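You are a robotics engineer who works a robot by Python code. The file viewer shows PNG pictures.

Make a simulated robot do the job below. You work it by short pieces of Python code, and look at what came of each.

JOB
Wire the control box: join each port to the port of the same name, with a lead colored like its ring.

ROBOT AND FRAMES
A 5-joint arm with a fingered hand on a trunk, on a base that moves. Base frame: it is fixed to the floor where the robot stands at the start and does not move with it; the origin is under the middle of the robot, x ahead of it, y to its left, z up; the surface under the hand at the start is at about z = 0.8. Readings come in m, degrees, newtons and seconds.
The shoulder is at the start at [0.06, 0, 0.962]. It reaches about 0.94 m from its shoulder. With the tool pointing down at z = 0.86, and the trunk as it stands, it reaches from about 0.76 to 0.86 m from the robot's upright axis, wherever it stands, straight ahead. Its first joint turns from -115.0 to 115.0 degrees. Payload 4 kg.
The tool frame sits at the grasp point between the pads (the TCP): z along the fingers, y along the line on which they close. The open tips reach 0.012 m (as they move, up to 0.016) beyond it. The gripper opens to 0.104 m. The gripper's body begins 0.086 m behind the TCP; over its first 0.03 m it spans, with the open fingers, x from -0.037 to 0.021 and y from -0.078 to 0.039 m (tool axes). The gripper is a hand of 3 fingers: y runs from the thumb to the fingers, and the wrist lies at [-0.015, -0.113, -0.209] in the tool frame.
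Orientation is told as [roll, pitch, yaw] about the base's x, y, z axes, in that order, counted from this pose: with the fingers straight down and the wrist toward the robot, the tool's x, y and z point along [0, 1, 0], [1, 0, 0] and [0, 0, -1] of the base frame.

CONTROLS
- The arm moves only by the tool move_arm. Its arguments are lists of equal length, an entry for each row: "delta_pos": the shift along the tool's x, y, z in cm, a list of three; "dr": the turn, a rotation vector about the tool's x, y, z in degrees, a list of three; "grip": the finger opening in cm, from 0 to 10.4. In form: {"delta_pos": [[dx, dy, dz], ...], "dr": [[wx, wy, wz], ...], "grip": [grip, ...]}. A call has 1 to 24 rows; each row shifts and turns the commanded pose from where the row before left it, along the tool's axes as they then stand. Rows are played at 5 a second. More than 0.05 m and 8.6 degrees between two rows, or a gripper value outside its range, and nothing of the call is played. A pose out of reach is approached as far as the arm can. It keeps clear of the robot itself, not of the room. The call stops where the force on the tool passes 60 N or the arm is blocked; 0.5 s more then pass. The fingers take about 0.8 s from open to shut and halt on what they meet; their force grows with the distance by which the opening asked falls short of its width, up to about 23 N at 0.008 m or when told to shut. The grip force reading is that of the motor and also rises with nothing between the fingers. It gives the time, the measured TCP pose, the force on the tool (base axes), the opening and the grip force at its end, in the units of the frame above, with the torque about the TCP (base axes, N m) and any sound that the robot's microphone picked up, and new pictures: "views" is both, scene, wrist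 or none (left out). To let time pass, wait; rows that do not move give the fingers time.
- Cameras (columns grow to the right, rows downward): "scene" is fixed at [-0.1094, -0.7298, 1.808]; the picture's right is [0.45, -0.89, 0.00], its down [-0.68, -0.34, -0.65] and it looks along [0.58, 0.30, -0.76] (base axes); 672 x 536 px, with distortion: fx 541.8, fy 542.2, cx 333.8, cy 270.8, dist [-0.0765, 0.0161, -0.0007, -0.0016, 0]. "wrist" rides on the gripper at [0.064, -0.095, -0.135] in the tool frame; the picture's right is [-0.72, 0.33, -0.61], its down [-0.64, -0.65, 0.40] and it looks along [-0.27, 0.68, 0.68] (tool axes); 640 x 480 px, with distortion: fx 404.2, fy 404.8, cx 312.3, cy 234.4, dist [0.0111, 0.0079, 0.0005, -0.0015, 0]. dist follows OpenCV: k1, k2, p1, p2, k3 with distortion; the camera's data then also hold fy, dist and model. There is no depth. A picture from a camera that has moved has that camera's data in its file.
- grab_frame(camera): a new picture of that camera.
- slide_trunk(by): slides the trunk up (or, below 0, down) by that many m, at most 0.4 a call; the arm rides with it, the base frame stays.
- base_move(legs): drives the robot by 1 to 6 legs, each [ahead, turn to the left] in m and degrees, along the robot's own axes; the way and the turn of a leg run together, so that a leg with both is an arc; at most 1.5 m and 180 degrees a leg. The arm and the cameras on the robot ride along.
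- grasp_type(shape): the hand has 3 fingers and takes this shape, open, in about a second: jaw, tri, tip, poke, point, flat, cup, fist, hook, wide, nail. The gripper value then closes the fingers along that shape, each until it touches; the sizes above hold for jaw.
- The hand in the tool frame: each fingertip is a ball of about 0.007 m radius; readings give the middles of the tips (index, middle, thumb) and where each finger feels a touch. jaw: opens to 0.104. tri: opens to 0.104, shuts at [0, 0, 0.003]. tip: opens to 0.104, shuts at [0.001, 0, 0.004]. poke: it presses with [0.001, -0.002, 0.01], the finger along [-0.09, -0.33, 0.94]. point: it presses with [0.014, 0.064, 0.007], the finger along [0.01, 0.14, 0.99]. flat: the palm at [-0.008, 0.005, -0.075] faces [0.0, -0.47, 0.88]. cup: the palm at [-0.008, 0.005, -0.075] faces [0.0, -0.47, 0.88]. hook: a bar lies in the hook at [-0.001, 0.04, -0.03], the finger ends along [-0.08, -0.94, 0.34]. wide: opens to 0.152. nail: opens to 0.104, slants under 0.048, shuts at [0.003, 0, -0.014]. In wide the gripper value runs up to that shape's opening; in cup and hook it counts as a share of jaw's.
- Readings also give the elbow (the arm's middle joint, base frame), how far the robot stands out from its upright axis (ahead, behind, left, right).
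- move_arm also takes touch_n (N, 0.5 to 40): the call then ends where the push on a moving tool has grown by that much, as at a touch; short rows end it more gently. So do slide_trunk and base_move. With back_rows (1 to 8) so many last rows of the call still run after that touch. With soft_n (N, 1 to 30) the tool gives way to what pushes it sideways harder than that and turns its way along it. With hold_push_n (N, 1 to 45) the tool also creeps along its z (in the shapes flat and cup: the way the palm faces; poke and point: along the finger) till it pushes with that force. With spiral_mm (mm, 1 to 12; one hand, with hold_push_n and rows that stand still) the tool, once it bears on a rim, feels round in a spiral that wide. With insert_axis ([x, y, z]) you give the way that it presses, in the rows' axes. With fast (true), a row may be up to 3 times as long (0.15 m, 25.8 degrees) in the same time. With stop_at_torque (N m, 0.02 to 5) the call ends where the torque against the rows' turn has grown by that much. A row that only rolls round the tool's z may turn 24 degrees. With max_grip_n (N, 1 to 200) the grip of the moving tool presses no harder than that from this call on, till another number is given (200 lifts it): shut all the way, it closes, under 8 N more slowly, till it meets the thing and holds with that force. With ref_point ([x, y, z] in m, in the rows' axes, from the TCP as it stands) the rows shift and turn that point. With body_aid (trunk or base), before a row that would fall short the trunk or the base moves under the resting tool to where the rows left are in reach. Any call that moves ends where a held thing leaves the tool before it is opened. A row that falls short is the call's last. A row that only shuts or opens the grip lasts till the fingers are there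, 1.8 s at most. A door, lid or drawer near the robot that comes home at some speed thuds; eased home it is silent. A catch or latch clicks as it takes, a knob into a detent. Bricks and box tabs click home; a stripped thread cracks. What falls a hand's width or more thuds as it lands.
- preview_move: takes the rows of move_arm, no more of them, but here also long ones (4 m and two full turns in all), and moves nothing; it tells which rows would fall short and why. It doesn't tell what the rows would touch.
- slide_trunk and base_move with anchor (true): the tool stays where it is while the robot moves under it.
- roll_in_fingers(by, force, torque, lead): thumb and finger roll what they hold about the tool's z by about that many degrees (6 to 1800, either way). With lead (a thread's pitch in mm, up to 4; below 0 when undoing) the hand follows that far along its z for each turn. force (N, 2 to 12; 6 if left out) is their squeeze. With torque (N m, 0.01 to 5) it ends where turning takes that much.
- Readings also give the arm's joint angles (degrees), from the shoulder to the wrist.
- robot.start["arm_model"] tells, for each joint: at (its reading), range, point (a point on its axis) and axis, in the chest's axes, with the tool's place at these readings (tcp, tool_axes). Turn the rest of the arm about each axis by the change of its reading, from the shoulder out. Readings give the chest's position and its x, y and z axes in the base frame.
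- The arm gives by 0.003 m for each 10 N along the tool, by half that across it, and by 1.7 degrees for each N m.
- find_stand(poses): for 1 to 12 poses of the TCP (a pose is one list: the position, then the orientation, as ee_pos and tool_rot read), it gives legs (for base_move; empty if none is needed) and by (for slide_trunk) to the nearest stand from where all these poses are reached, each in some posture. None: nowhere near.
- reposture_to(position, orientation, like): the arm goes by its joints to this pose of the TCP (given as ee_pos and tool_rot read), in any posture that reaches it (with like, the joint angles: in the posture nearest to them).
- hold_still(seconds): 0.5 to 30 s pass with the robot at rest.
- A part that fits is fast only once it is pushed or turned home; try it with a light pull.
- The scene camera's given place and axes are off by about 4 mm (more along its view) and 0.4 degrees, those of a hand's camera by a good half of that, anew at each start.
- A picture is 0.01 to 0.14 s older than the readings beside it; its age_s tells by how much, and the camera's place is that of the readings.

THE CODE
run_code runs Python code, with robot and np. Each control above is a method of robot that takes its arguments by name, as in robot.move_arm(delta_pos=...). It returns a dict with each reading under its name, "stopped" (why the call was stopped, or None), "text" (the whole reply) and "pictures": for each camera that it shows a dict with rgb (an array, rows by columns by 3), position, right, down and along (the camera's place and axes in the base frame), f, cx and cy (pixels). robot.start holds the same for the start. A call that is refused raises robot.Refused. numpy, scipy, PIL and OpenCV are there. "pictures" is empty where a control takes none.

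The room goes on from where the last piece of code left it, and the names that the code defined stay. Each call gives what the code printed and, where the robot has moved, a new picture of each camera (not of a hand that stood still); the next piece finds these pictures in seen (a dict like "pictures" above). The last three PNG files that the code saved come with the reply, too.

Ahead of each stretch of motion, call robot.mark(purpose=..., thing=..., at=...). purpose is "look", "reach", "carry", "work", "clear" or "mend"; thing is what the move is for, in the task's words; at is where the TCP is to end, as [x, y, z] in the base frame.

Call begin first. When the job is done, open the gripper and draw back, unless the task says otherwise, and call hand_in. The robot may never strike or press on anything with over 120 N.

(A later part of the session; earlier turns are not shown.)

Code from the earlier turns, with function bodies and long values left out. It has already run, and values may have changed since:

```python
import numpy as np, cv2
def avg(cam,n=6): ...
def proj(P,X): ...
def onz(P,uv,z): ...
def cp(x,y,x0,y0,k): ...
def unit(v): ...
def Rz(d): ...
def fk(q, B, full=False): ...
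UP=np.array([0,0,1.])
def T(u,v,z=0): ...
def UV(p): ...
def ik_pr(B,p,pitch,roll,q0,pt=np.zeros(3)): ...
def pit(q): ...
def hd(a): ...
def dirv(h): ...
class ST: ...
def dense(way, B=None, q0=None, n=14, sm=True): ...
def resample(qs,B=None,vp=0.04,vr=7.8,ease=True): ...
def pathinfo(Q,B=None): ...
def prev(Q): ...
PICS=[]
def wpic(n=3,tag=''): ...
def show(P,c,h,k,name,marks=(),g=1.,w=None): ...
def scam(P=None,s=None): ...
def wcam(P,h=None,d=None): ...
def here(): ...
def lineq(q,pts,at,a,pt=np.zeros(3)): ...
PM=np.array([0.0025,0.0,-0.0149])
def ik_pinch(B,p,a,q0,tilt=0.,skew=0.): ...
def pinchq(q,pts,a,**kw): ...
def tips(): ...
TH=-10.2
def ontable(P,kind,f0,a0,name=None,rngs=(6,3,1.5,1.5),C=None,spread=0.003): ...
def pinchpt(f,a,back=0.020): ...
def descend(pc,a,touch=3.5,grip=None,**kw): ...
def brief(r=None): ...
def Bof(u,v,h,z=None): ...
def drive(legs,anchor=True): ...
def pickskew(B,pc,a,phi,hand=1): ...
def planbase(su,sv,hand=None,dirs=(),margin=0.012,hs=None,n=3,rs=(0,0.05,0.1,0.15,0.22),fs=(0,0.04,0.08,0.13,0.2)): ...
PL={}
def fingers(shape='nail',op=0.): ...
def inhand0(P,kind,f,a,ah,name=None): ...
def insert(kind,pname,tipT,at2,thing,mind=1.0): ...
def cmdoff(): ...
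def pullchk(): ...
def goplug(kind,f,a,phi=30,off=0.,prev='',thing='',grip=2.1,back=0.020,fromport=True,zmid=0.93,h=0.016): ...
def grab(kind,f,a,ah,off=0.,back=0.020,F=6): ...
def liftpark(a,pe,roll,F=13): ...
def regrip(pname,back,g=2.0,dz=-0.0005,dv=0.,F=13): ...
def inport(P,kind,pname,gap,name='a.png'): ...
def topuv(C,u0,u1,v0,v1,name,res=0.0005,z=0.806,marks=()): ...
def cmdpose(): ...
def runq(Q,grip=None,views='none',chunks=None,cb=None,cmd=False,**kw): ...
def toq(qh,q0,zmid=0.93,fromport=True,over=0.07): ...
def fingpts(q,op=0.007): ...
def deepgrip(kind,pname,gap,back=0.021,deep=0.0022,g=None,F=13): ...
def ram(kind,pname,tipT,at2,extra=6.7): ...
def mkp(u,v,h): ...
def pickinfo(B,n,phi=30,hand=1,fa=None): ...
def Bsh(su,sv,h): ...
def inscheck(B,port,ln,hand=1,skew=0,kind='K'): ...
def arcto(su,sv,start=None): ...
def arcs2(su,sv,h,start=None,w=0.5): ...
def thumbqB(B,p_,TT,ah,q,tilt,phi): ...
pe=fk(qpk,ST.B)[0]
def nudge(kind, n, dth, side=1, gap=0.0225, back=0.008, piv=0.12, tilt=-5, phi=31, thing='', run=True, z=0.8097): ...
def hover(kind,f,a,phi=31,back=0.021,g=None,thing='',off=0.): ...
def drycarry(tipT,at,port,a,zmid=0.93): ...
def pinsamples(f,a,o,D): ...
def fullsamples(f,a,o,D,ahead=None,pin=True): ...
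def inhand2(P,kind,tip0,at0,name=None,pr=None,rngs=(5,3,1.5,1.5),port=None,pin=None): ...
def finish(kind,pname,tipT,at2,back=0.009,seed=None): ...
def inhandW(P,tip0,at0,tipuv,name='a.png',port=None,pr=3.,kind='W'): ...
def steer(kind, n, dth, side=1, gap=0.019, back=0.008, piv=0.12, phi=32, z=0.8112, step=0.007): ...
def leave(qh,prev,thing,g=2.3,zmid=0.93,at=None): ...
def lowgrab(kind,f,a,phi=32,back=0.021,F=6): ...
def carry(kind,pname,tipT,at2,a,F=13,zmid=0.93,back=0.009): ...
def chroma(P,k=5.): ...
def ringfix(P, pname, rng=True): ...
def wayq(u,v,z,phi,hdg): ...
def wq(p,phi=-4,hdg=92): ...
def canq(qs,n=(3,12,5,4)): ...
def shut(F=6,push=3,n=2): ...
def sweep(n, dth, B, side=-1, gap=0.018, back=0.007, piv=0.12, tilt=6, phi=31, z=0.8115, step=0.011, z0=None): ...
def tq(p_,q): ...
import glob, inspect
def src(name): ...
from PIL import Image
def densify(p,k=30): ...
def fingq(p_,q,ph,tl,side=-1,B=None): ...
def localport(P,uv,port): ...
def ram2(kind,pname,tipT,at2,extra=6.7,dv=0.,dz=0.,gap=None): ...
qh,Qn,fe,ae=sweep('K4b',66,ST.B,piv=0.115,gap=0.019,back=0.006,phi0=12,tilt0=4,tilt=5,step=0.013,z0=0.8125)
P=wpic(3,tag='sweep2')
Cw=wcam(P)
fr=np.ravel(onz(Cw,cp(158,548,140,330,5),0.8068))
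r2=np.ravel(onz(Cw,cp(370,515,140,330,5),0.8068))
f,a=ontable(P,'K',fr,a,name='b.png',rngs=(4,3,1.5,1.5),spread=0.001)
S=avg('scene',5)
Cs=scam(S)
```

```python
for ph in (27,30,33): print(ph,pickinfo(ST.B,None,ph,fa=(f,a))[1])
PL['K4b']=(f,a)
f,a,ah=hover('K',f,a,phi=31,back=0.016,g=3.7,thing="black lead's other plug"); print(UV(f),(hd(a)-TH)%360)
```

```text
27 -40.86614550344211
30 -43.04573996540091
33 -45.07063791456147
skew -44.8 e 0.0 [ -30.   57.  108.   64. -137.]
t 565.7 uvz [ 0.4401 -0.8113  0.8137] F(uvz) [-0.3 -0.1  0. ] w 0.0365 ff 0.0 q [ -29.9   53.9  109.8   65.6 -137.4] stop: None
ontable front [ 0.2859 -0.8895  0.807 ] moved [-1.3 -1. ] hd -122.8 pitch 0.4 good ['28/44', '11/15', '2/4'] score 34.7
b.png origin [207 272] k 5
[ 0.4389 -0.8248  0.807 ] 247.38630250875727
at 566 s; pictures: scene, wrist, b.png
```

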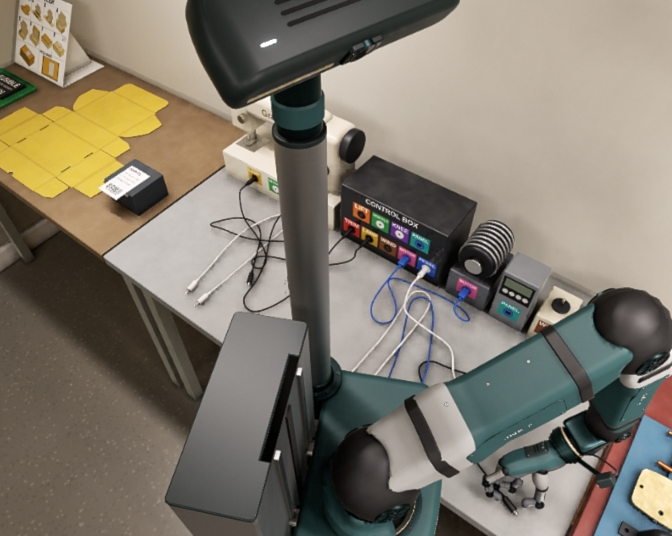

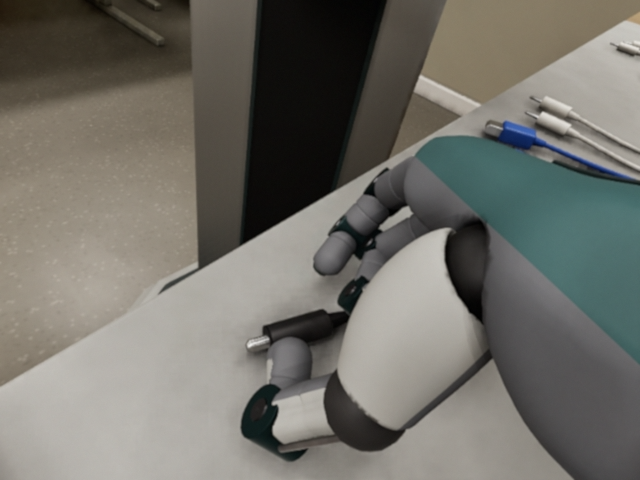

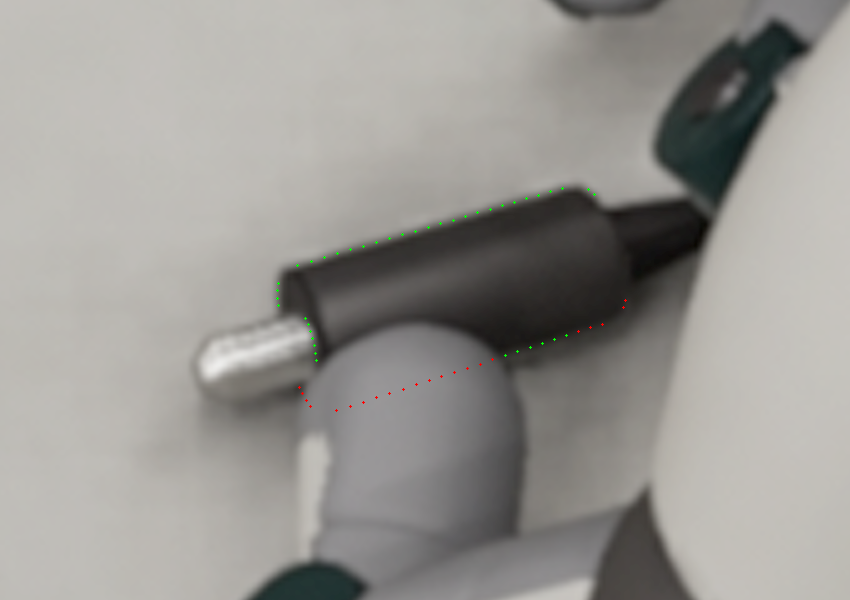

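```python
pc=pinchpt(f,a,0.0165); h=descend(pc,ah)
if h<0.0027:
    shut(F=6); P=wpic(tag='grip'); tipT,at2=inhand0(P,'K',pc+ah*0.0165-UP*0.0017,ah,ah,name='a.png')
```

```text
t 568.2 uvz [ 0.4403 -0.8094  0.7967] F(uvz) [-0.1  0.5  1.1] w 0.037 ff 0.1 q [ -29.9   56.5  108.5   64.2 -137.4] stop: stopped in row 10: the force on the tool changed by as much as was asked
   | touch: [-, -, [-0.0031, -0.0296, -0.0071]]
tips-pc mm [[-5.3, 26.9, 2.3], [7.5, -24.4, 0.4]] lean 30.9
t 570.3 uvz [ 0.4409 -0.811   0.7946] F(uvz) [ 1.1 -0.3  2. ] w 0.0075 ff 6.0 q [ -30.    56.8  108.3   64.2 -137.4] stop: None
   | meanF(uvz) [0.5 0.1 2. ]
   | touch: [[0.003, 0.0053, -0.0128], -, [0.006, -0.0095, -0.0097]]
[[0.2927, -0.868, 0.8091], [0.299, -0.8891, 0.8073]]
inhand lean 31.7 skew -8.5 sd [1.2 0.8] ahead 19.8 off [-0.6 -0.1  0.9] tip [ 0.0269 -0.0072  0.0018] good ['20/24', '15/15', '2/4'] score 33.1
a.png origin [181 239] k 5
at 570 s; pictures: scene, wrist, a.png
```

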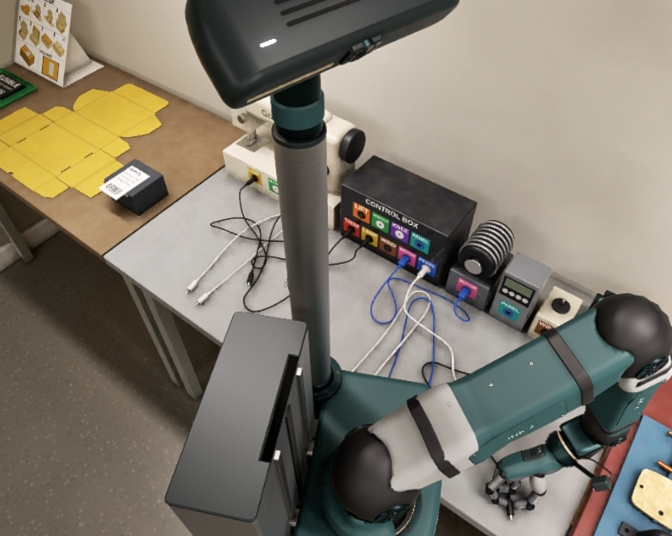

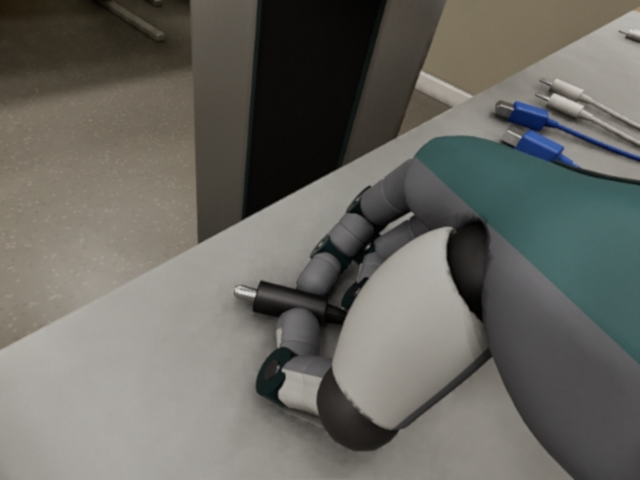

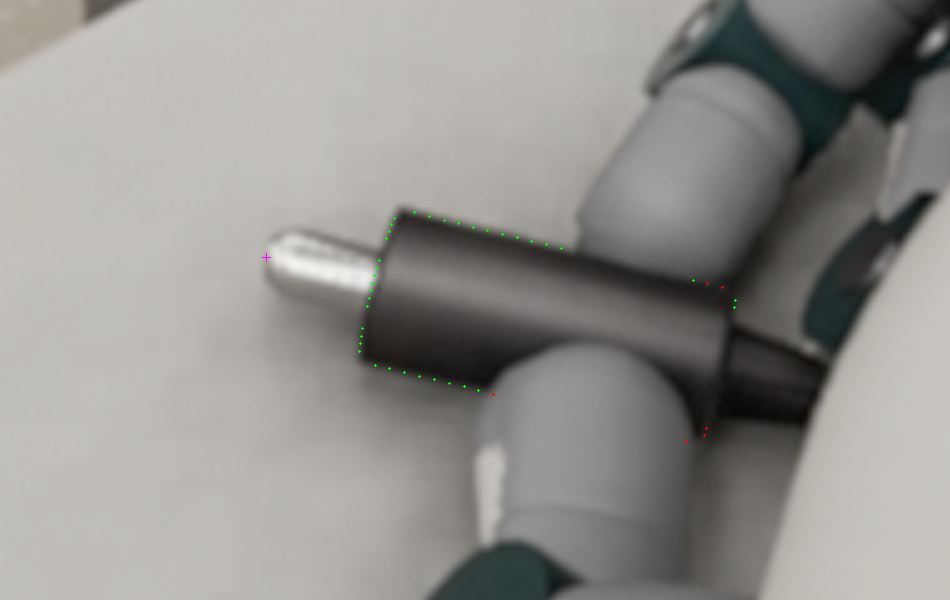

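```python
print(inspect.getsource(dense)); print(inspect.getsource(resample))
pe=T(0.585,-0.90,0.885)
for roll in (-140,-120,-100,-80):
    q,e=ik_pr(ST.B,pe,180,roll,ST.q); p_,R_=fk(q,ST.B); aa=R_@at2; print(roll,q.round(),e,'hd %.0f pitch %.0f'%((hd(aa)-TH)%360,np.degrees(np.arcsin(aa[2]))),UV(p_+R_@tipT).round(3))
legs=planbase(0.19,0.18,dirs=(-45,-10),n=3)
```

```text
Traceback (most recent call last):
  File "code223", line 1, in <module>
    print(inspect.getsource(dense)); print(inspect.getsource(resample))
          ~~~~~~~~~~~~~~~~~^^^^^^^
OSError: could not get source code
at 570 s; pictures: none, as the robot has not moved
```

```python
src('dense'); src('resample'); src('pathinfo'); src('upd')
pe=T(0.585,-0.90,0.885)
for roll in (-140,-120,-100,-80):
    q,e=ik_pr(ST.B,pe,180,roll,ST.q); p_,R_=fk(q,ST.B); aa=R_@at2; print(roll,q.round(),e,'hd %.0f pitch %.0f'%((hd(aa)-TH)%360,np.degrees(np.arcsin(aa[2]))),UV(p_+R_@tipT).round(3))
legs=planbase(0.19,0.18,dirs=(-45,-10),n=3)
```

```text
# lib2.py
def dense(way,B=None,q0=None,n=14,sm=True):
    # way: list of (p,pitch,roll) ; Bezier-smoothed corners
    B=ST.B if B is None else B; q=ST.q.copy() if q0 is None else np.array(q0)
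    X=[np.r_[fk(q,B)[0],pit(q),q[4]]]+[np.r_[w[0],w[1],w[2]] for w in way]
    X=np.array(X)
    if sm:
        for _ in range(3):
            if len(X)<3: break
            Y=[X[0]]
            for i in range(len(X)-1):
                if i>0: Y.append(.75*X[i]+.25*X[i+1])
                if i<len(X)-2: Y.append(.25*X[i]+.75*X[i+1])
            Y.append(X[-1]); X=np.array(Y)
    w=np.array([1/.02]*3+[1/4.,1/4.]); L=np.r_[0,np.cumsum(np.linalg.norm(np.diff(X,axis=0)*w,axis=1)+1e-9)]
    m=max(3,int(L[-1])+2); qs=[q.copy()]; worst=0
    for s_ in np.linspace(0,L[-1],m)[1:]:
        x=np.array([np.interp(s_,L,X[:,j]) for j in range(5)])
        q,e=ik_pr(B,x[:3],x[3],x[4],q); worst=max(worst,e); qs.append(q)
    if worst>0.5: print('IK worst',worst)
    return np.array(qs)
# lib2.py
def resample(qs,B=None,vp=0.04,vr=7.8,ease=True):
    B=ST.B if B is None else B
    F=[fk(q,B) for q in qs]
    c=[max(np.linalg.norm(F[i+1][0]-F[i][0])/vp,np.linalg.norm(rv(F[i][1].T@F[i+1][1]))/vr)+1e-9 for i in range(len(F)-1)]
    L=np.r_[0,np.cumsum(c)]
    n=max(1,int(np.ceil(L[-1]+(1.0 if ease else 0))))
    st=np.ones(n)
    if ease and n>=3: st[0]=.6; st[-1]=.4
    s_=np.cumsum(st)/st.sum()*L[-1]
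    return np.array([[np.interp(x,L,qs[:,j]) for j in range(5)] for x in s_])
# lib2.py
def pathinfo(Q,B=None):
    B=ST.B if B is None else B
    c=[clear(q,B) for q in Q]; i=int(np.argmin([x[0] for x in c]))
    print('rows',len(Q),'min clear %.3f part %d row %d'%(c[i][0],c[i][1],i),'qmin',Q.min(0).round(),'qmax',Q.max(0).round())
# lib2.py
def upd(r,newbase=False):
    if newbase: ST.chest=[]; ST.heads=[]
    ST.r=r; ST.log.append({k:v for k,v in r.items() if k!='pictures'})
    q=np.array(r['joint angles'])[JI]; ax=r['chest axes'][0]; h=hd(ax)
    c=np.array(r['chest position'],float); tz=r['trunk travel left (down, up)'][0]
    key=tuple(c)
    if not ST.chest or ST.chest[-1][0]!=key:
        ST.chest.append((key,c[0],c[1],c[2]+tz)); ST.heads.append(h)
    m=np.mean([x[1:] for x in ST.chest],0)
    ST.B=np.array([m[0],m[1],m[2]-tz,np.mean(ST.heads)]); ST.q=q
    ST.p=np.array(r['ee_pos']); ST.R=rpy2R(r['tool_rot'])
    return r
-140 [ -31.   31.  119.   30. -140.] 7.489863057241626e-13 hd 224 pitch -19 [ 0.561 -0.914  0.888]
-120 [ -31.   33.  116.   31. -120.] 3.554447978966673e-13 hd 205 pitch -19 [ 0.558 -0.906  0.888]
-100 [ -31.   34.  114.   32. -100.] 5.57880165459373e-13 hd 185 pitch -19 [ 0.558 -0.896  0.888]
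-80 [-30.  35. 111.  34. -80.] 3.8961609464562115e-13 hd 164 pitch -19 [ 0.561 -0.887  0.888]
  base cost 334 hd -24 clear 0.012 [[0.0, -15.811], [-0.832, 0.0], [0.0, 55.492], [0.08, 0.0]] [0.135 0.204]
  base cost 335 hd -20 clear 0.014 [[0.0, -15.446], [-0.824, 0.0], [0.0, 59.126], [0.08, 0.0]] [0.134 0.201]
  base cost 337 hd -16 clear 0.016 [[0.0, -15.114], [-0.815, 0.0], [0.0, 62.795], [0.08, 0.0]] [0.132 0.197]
at 570 s; pictures: none, as the robot has not moved
```

```python
p,R=here(); pm=p+R@PM
Ql=lineq(ST.q,[pm+UP*h for h in (0.004,0.012,0.022)],R.T@ah,ah,PM); q=Ql[-1]; p1=fk(q,ST.B)[0]
Q=np.r_[Ql,resample(dense([(p1+T(0.02,-0.03,0.045),pit(q)-5,q[4]),(pe,180,-115)],q0=q),vp=0.035)]; pathinfo(Q[3:])
robot.mark(purpose="carry",thing="black lead's other plug to the box's WIND port",at=pe.tolist())
r=runq(Q,max_grip_n=9); brief(); P=wpic(4,tag='carry'); t_,a_=inhand2(P,'K',tipT,at2,name='b.png',rngs=(4,2.5,1.5,1.2))
S=avg('scene',3); topuv(scam(S),0.42,0.84,-0.95,-0.35,'a.png',res=0.0006)
```

```text
rows 9 min clear 0.054 part 6 row 0 qmin [ -31.   33.  110.   31. -138.] qmax [ -28.   51.  116.   67. -115.]
t 573.4 uvz [ 0.5828 -0.8979  0.8856] F(uvz) [ 0.1  0.7 -0.1] w 0.0041 ff 9.2 q [ -31.2   32.5  116.3   31.1 -114.9] stop: None
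   | touch: [[0.0018, 0.004, -0.0109], -, [0.0037, -0.008, -0.0108]]
inhand lean 33.4 skew -6.6 sd [1.4 0.9] ahead 20.3 off [-1.6 -0.5  2.4] tip [ 0.0257 -0.0063  0.0047] good ['17/24', '13/15', '4/4'] score 26.2
b.png origin [178 241] k 5
at 575 s; pictures: scene, wrist, b.png, a.png
```

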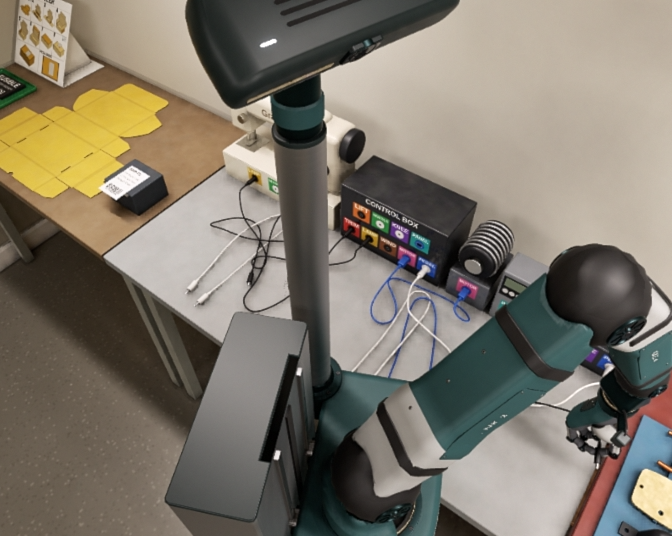

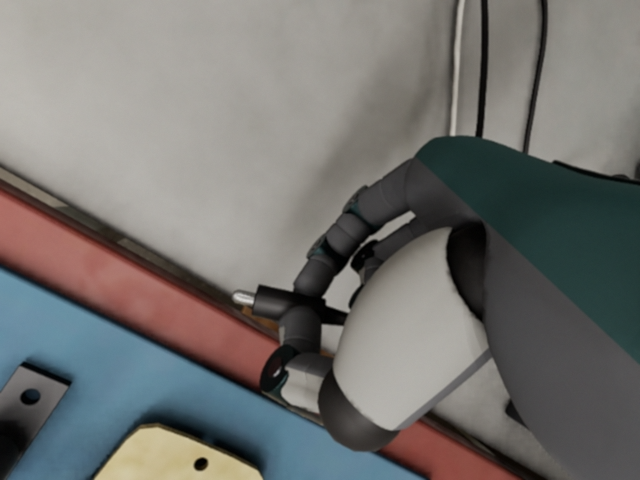

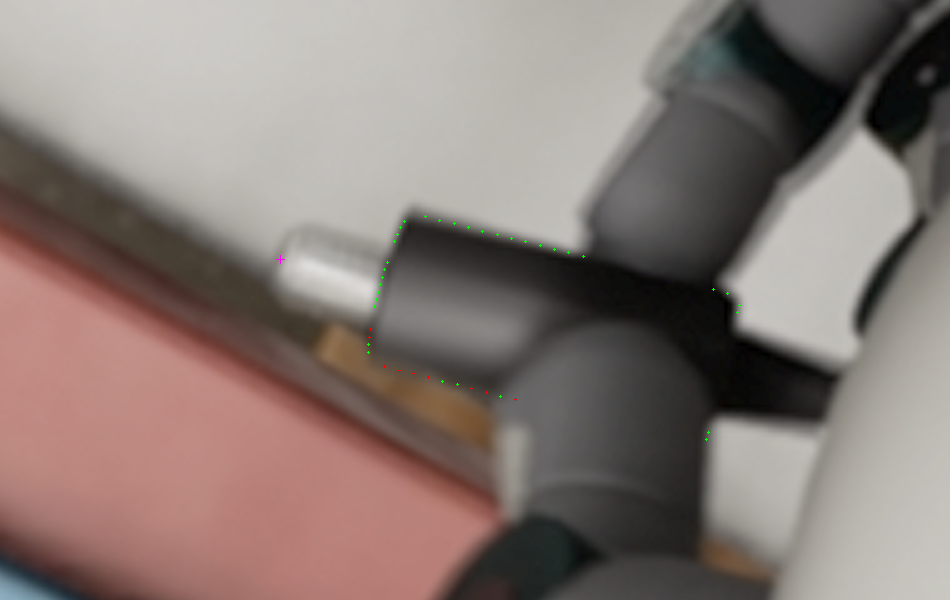

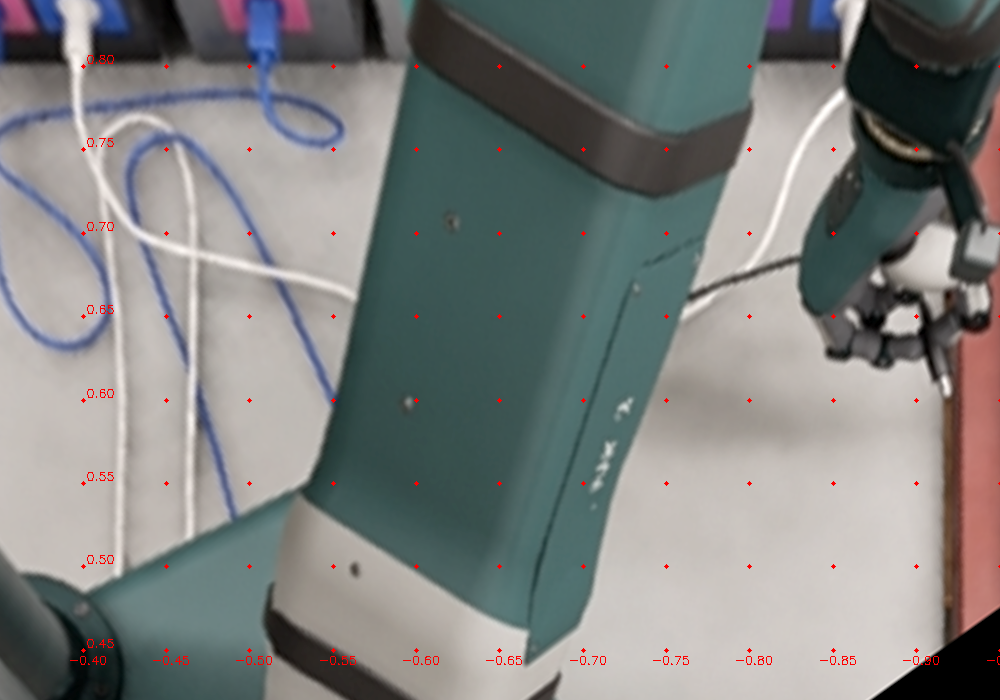

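```python
P=wpic(3,tag='carry'); t_,a_=inhand2(P,'K',t_,a_,name='b.png',rngs=(4,2.5,1.5,1.2)); print(P['r']['fingertips'])
```

```text
inhand lean 33.0 skew -9.0 sd [1.2 0.9] ahead 20.2 off [-1.7 -0.3  2.5] tip [ 0.0256 -0.0073  0.0045] good ['23/25', '14/15', '2/4'] score 31.1
b.png origin [179 242] k 5
[[0.0024, 0.0077, -0.013], [-0.0085, -0.0032, -0.0582], [0.003, -0.0124, -0.0148]]
at 575 s; pictures: b.png
```

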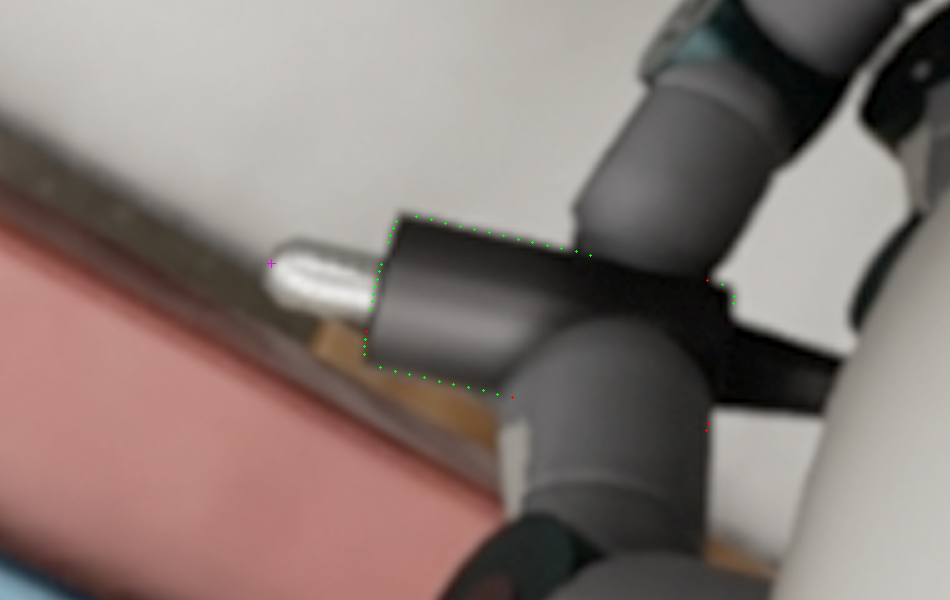

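```python
tipT,at2=t_,a_
robot.mark(purpose="carry",thing="black lead's other plug to the box's WIND port",at=T(0.475,-0.32,0.885).tolist())
r=drive([[0,-15.8]],anchor=True)
if not r['stopped']: r=drive([[-0.585,0]],anchor=False)
P=wpic(3,tag='carry'); t_,a_=inhand2(P,'K',tipT,at2,name='b.png',rngs=(4,2.5,1.5,1.2))
```

```text
t 578.2 uvz [ 0.5849 -0.8976  0.8859] F(uvz) [ 0.  -0.2 -0.6] w 0.0043 ff 9.3 q [ -48.7   33.7  114.    32.2 -113. ] stop: None
   | touch: [[0.0015, 0.0032, -0.0103], -, [0.0016, -0.0082, -0.013]]
centre [ 0.214 -0.582  1.139] hd -79.3 shoulder [ 0.225 -0.641  1.139]
t 582.2 uvz [ 0.4734 -0.3127  0.8864] F(uvz) [-0.8 -0.1 -0.2] w 0.004 ff 8.3 q [ -48.7   33.7  114.    32.2 -113. ] stop: None
   | touch: [[0.0031, 0.003, -0.01], -, [0.0024, -0.0083, -0.0125]]
centre [0.103 0.005 1.139] hd -79.4 shoulder [ 0.114 -0.054  1.139]
inhand lean 30.7 skew -2.7 sd [1.3 0.9] ahead 19.0 off [-2.8 -0.4  4.6] tip [ 0.0266 -0.005   0.0049] good ['22/24', '15/15', '2/4'] score 33.9
b.png origin [178 241] k 5
at 582 s; pictures: scene, wrist, b.png
```

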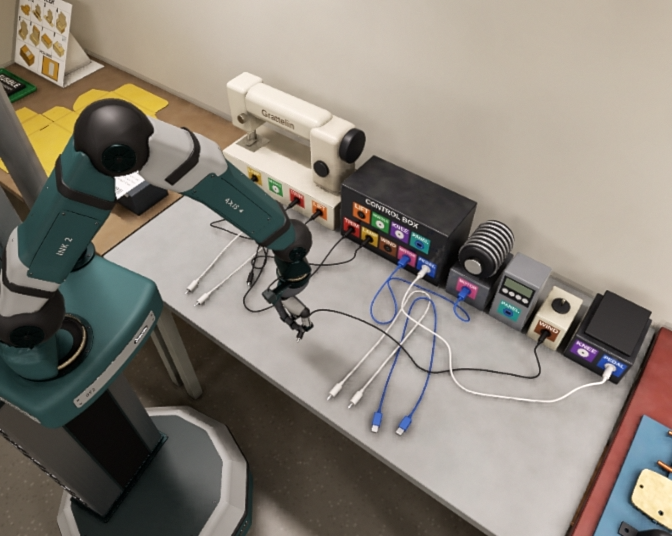

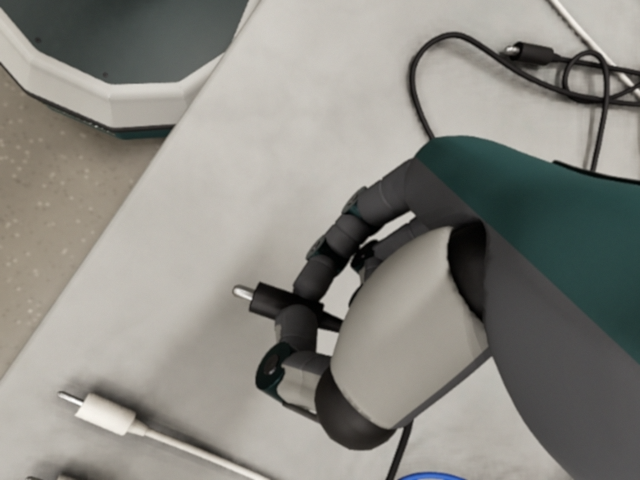

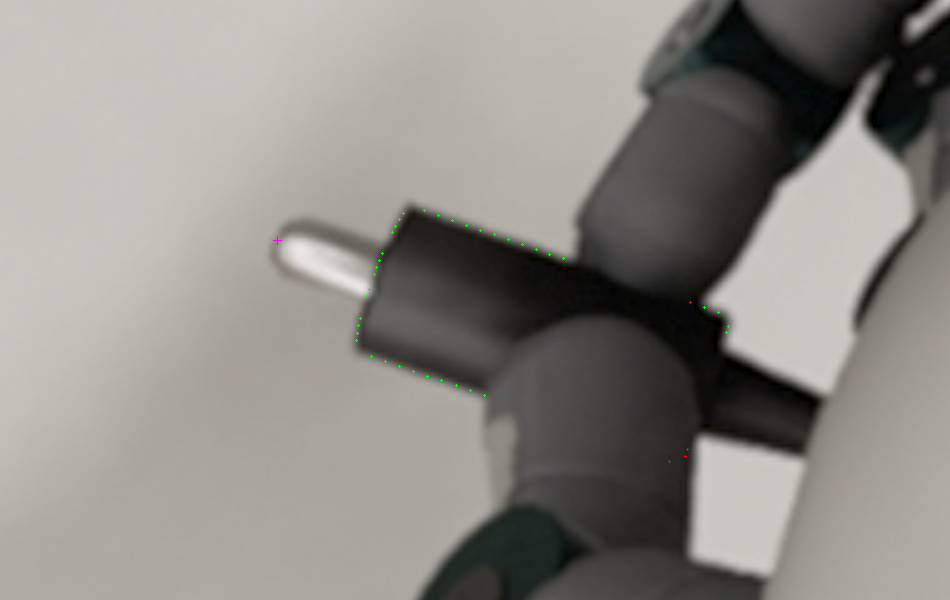

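```python
tipT,at2=t_,a_; ft=np.array(ST.r['fingertips']); print(np.linalg.norm(ft[0]-ft[2]))
SA=avg('scene',6)
legs=planbase(0.19,0.18,hand=T(0.53,-0.275,0.85),dirs=(-45,-10),n=3,rs=(0,0.1,0.2,0.235,0.25))
pe=T(0.53,-0.275,0.845)
for roll in (40,55,70):
    q,e=ik_pr(ST.B,pe,180,roll,ST.q); p_,R_=fk(q,ST.B); aa=R_@at2; print(roll,q.round(),e,'hd %.0f pitch %.0f'%((hd(aa)-TH)%360,np.degrees(np.arcsin(aa[2]))),UV(p_+R_@tipT).round(3),min((p_+R_@s_[:3])[2]-s_[3] for n_,s_ in fingers()).round(3))
print(ik_pr(Bof(0.06,0.24,-79.4),pe,180,55,ST.q))
topuv(scam(SA),0.38,0.84,-0.92,-0.15,'a.png',res=0.0006)
```

```text
0.019707105317625925
  base cost 179 hd -24 clear 0.014 [[-0.235, 0.0], [0.0, 56.015], [0.08, 0.0]] [0.135 0.204]
  base cost 181 hd -20 clear 0.014 [[-0.227, 1.416], [0.0, 58.001], [0.08, 0.0]] [0.134 0.201]
  base cost 181 hd -24 clear 0.012 [[-0.235, -1.197], [0.0, 56.613], [0.08, 0.0]] [0.135 0.204]
40 [-47.  44. 103.  33.  40.] 2.7755575615628914e-13 hd 40 pitch -22 [ 0.553 -0.26   0.844] 0.831
55 [-47.  43. 105.  32.  55.] 2.5596687226740383e-13 hd 24 pitch -22 [ 0.556 -0.267  0.844] 0.831
70 [-47.  42. 107.  31.  70.] 4.775249788392736e-13 hd 9 pitch -22 [ 0.557 -0.274  0.844] 0.831
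(array([-31.2565,  68.5462,  52.0552,  59.3986,  55.    ]), np.float64(4.611102534756204e-13))
at 582 s; pictures: a.png
```

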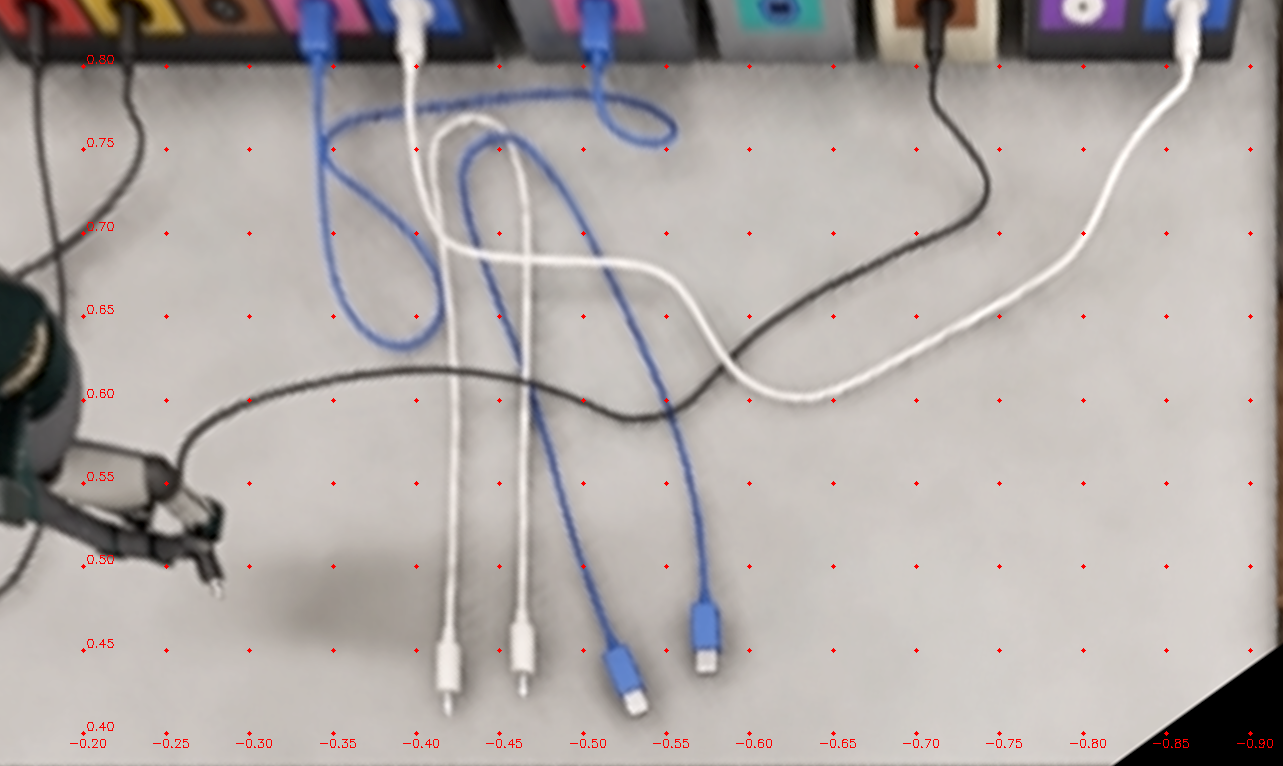

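```python
pc=T(0.475,-0.315,0.8087); a0=dirv(TH+198); q_,e,sk=pickskew(ST.B,pc,a0,31); ah=Rz(sk)@a0; print(q_.round(),e,(hd(ah)-TH)%360)
qh,_=ik_pinch(ST.B,pc+UP*0.012,ah,q_); q0=ST.q
Q=np.r_[resample(dense([(fk(qh,ST.B)[0]+UP*0.025,pit(qh),qh[4]),(fk(qh,ST.B)[0],pit(qh),qh[4])]),vp=0.025),pinchq(qh,[pc+UP*0.007,pc+UP*0.004],ah)]; pathinfo(Q)
robot.mark(purpose="mend",thing="black lead's other plug, creeping out of the pinch",at=pc.tolist())
r=runq(Q,max_grip_n=7.5); brief()
pc2=pc-ah*0.0012; Q=pinchq(ST.q,[pc+UP*0.0036,pc2+UP*0.003]+[pc2+UP*h for h in np.arange(0.0018,-0.0061,-0.0012)],ah)
r=runq(Q,touch_n=4,grip=[1.8]*len(Q)); brief(); t=tips(); print('tips-pc mm',((t[[0,2]]-pc2)*1000).round(1).tolist())
P=wpic(tag='pregrasp'); f,a=ontable(P,'K',pc+ah*0.019,ah,name='b.png',rngs=(5,3,1.5,1.5),spread=0.002); print(UV(f),(hd(a)-TH)%360,'ahead',((f-t[[0,2]].mean(0))@a*1000).round(1))
```

```text
[ -47.   75.   61.   93. -137.] 2.0049691879692442e-13 204.2370363615562
rows 11 min clear 0.021 part 6 row 10 qmin [ -49.   36.   62.   37. -137.] qmax [ -47.   74.  111.   93. -115.]
t 584.7 uvz [ 0.4698 -0.3173  0.7971] F(uvz) [-0.2  0.6  4.3] w 0.0043 ff 7.5 q [ -47.5   74.2   62.3   92.6 -137.5] stop: None
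   | touch: [[0.0017, 0.0029, -0.0098], -, [0.0017, -0.0089, -0.0107]]
t 586.7 uvz [ 0.4714 -0.3158  0.7964] F(uvz) [-1.8 -1.1  2. ] w 0.0193 ff 0.0 q [ -47.8   75.2   61.    93.5 -137.1] stop: stopped in row 8: the force on the tool changed by as much as was asked
   | touch: [-, -, [-0.002, -0.0195, -0.0076]]
tips-pc mm [[-4.4, 16.8, 1.4], [5.3, -16.9, 0.8]]
ontable front [ 0.3942 -0.399   0.807 ] moved [ 0.9 -0.2] hd -160.3 pitch 0.3 good ['4/44', '6/15', '0/4'] score 5.3
b.png origin [204 234] k 5
[ 0.4586 -0.3228  0.807 ] 209.9112654724536 ahead 19.7
at 587 s; pictures: scene, wrist, b.png
```

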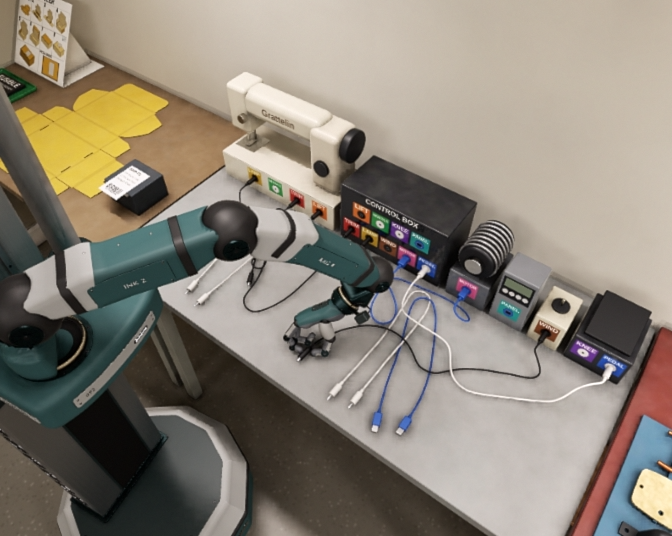

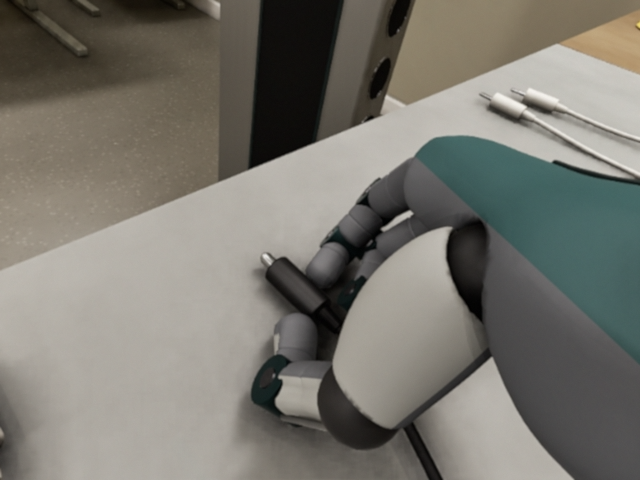

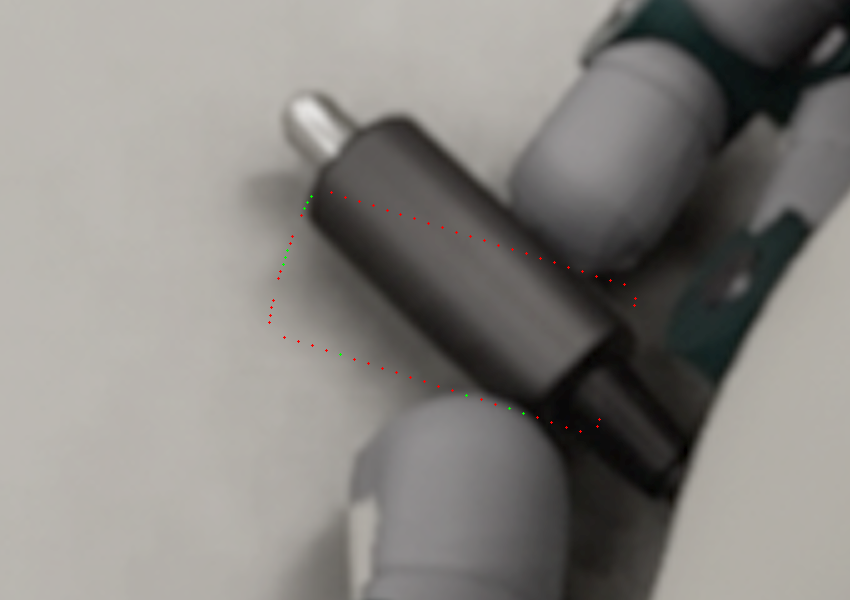

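```python
Cw=wcam(P); fr=np.ravel(onz(Cw,cp(355,160,204,234,5),0.807)); r2=np.ravel(onz(Cw,cp(585,370,204,234,5),0.807)); a=unit(fr-r2)
f,a=ontable(P,'K',fr,a,name='b.png',rngs=(4,3,1.5,1.5),spread=0.001); t=tips(); print(UV(f),(hd(a)-TH)%360,'index,thumb behind front',((f-t[[0,2]])@a*1000).round(1),'lateral',((t[[0,2]]-f)@np.cross(UP,a)*1000).round(1))
```

```text
ontable front [ 0.3926 -0.3879  0.807 ] moved [ 1.5 -0.8] hd 167.9 pitch -1.2 good ['30/44', '15/15', '0/4'] score 36.3
b.png origin [208 224] k 5
[ 0.4551 -0.3122  0.807 ] 178.09220989215385 index,thumb behind front [13.7 30.3] lateral [-13.4  17.4]
at 587 s; pictures: b.png
```

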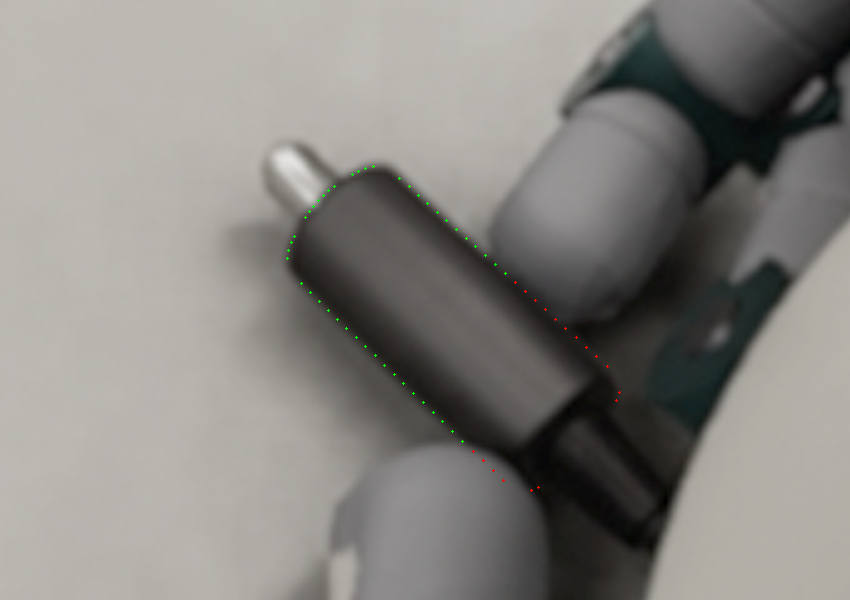

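```python
tipT,at2,ah=lowgrab('K',f,a,phi=31,back=0.019)
```

```text
skew 26.4 from [ 3.1 -1.7  1. ]
t 588.8 uvz [ 0.4678 -0.3133  0.7952] F(uvz) [-0.9 -0.3  1.3] w 0.0215 ff 0.0 q [ -47.7   74.6   62.3   92.8 -137.1] stop: stopped in row 8: the force on the tool changed by as much as was asked
   | touch: [-, -, [-0.0019, -0.0215, -0.0076]]
tips-pc mm [[-5.2, 19.2, 0.6], [4.0, -16.9, -0.1]]
t 590.5 uvz [ 0.4667 -0.3142  0.7944] F(uvz) [ 0.4 -1.1  3.4] w 0.0088 ff 6.0 q [ -47.6   74.7   62.3   92.7 -137.2] stop: None
   | meanF(uvz) [ 0.7 -0.2  3.2]
   | touch: [[0.0047, 0.0059, -0.0112], -, [0.0011, -0.0083, -0.0139]]
[[0.405, -0.3807, 0.8089], [0.413, -0.4046, 0.8087]]
inhand lean 31.6 skew 7.1 sd [1.3 0.9] ahead 19.5 off [-1.2 -0.1  2. ] tip [0.0265 0.0023 0.002 ] good ['22/24', '15/15', '0/4'] score 31.1
a.png origin [185 230] k 5
at 591 s; pictures: scene, wrist, a.png
```

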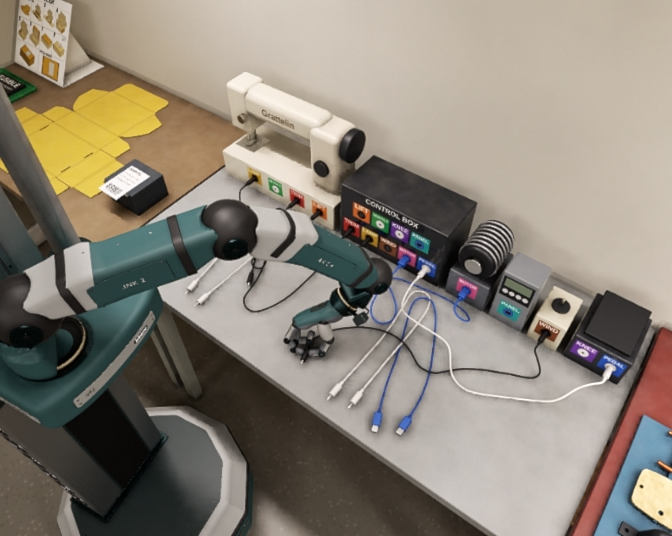

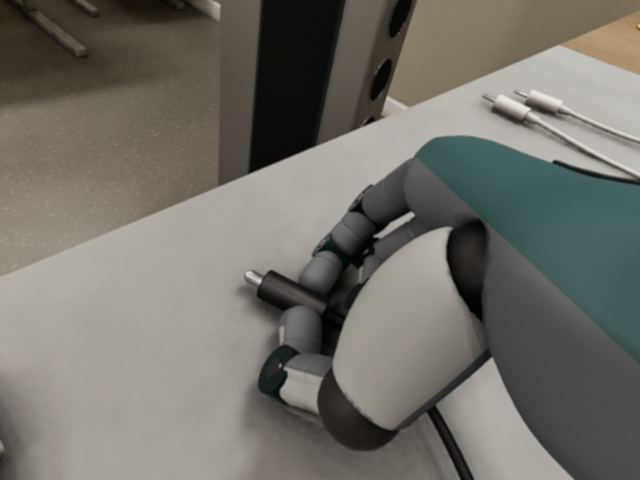

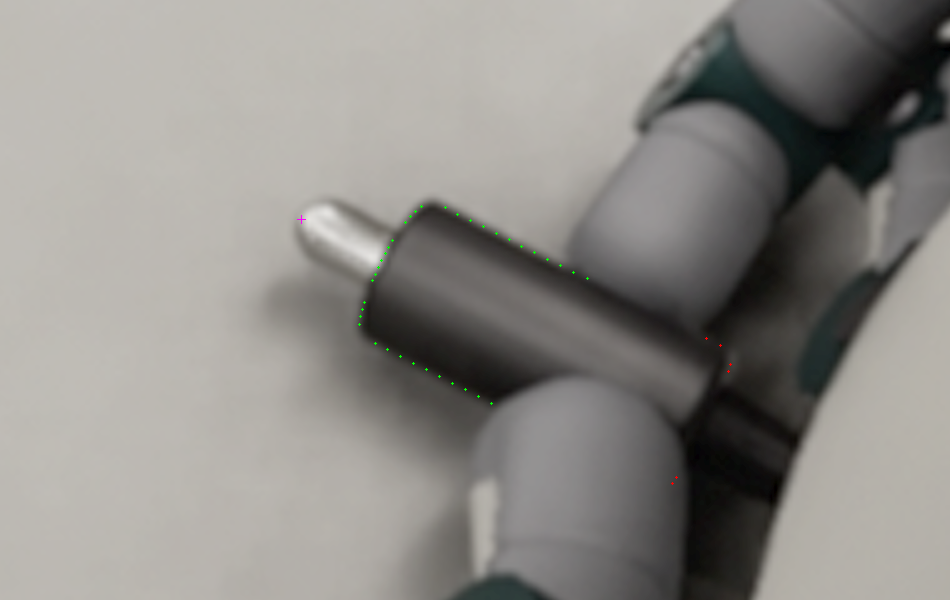

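```python
p,R=here(); pm=p+R@PM; pe=T(0.535,-0.28,0.85)
Ql=lineq(ST.q,[pm+UP*h for h in (0.004,0.012,0.022)],R.T@ah,ah,PM); q=Ql[-1]; p1=fk(q,ST.B)[0]
Q=np.r_[Ql,resample(dense([(p1+T(0.01,0.008,0.035),pit(q)-12,q[4]+20),(pe+T(-0.025,-0.012,0.012),190,-10),(pe,180,55)],q0=q))]; pathinfo(Q[3:])
print(min((fk(q,ST.B)[0]+fk(q,ST.B)[1]@s_[:3])[2]-s_[3] for q in Q[3:] for n_,s_ in fingers()))
robot.mark(purpose="carry",thing="black lead's other plug to the box's WIND port",at=pe.tolist())
r=runq(Q,max_grip_n=7.5); brief(); P=wpic(4,tag='carry'); t_,a_=inhand2(P,'K',tipT,at2,name='b.png',rngs=(5,2.5,1.5,1.2)); ft=np.array(ST.r['fingertips']); print(np.linalg.norm(ft[0]-ft[2]))
```

```text
rows 27 min clear 0.041 part 6 row 11 qmin [ -50.   43.   67.   33. -133.] qmax [-46.  69. 104.  91.  55.]
0.8297760347894856
t 597.4 uvz [ 0.5344 -0.2815  0.8496] F(uvz) [ 0.3 -0.5  0.4] w 0.0067 ff 8.0 q [-46.5  43.  103.7  33.6  55. ] stop: None
   | touch: [[0.0042, 0.0037, -0.0122], -, [0.0021, -0.0085, -0.0132]]
inhand lean 29.8 skew 3.0 sd [0.9 0.6] ahead 20.5 off [-1.8 -0.1  3.2] tip [ 0.0275 -0.0004  0.0034] good ['22/23', '15/15', '2/4'] score 36.7
b.png origin [180 233] k 5
0.021734074629484457
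at 597 s; pictures: scene, wrist, b.png
```

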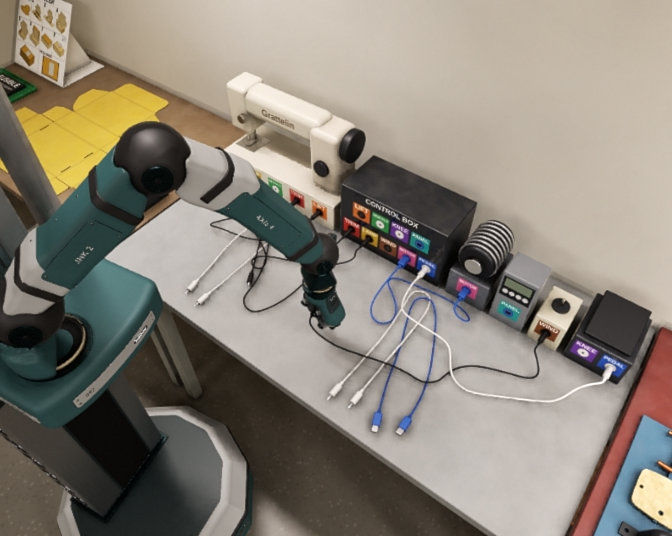

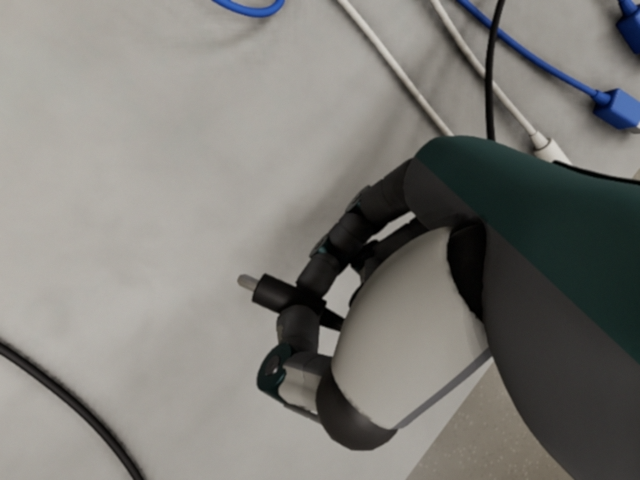

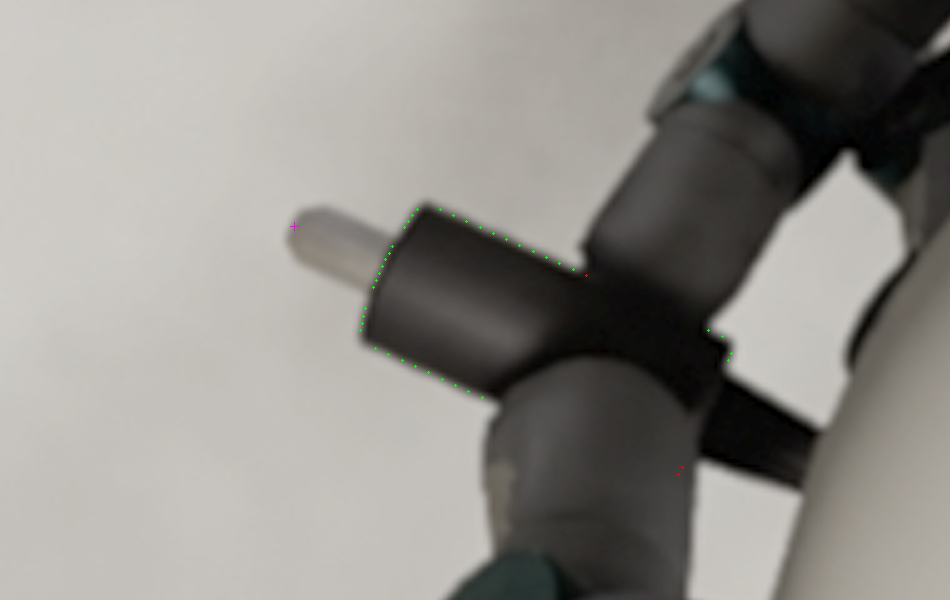

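```python
tipT,at2=t_,a_
legs=planbase(0.19,0.18,hand=ST.p,dirs=(-45,-10),n=1,rs=(0.23,0.235,0.24))[0]
r=drive(legs,anchor=True); P=wpic(4,tag='carry'); t_,a_=inhand2(P,'K',tipT,at2,name='b.png',rngs=(5,2.5,1.5,1.2)); ft=np.array(ST.r['fingertips']); print(np.linalg.norm(ft[0]-ft[2]))
```

```text
base cost 180 hd -24 clear 0.012 [[-0.24, 0.0], [0.0, 52.485], [0.085, 2.918]] [0.135 0.204]
t 612.3 uvz [ 0.5352 -0.2811  0.8508] F(uvz) [-0.2 -0.8  0.1] w 0.0055 ff 7.4 q [32.6 57.3 73.8 49.2 31.3] stop: None
   | touch: [[0.0034, 0.0044, -0.0124], -, [0.0015, -0.0077, -0.0109]]
centre [0.136 0.203 1.139] hd -23.7 shoulder [0.191 0.179 1.139]
inhand lean 29.2 skew 1.6 sd [0.8 0.5] ahead 20.1 off [-1.6 -0.2  2.9] tip [ 0.0273 -0.0012  0.0029] good ['23/25', '15/15', '2/4'] score 37.9
b.png origin [180 234] k 5
0.02187509999977143
at 612 s; pictures: scene, wrist, b.png
```

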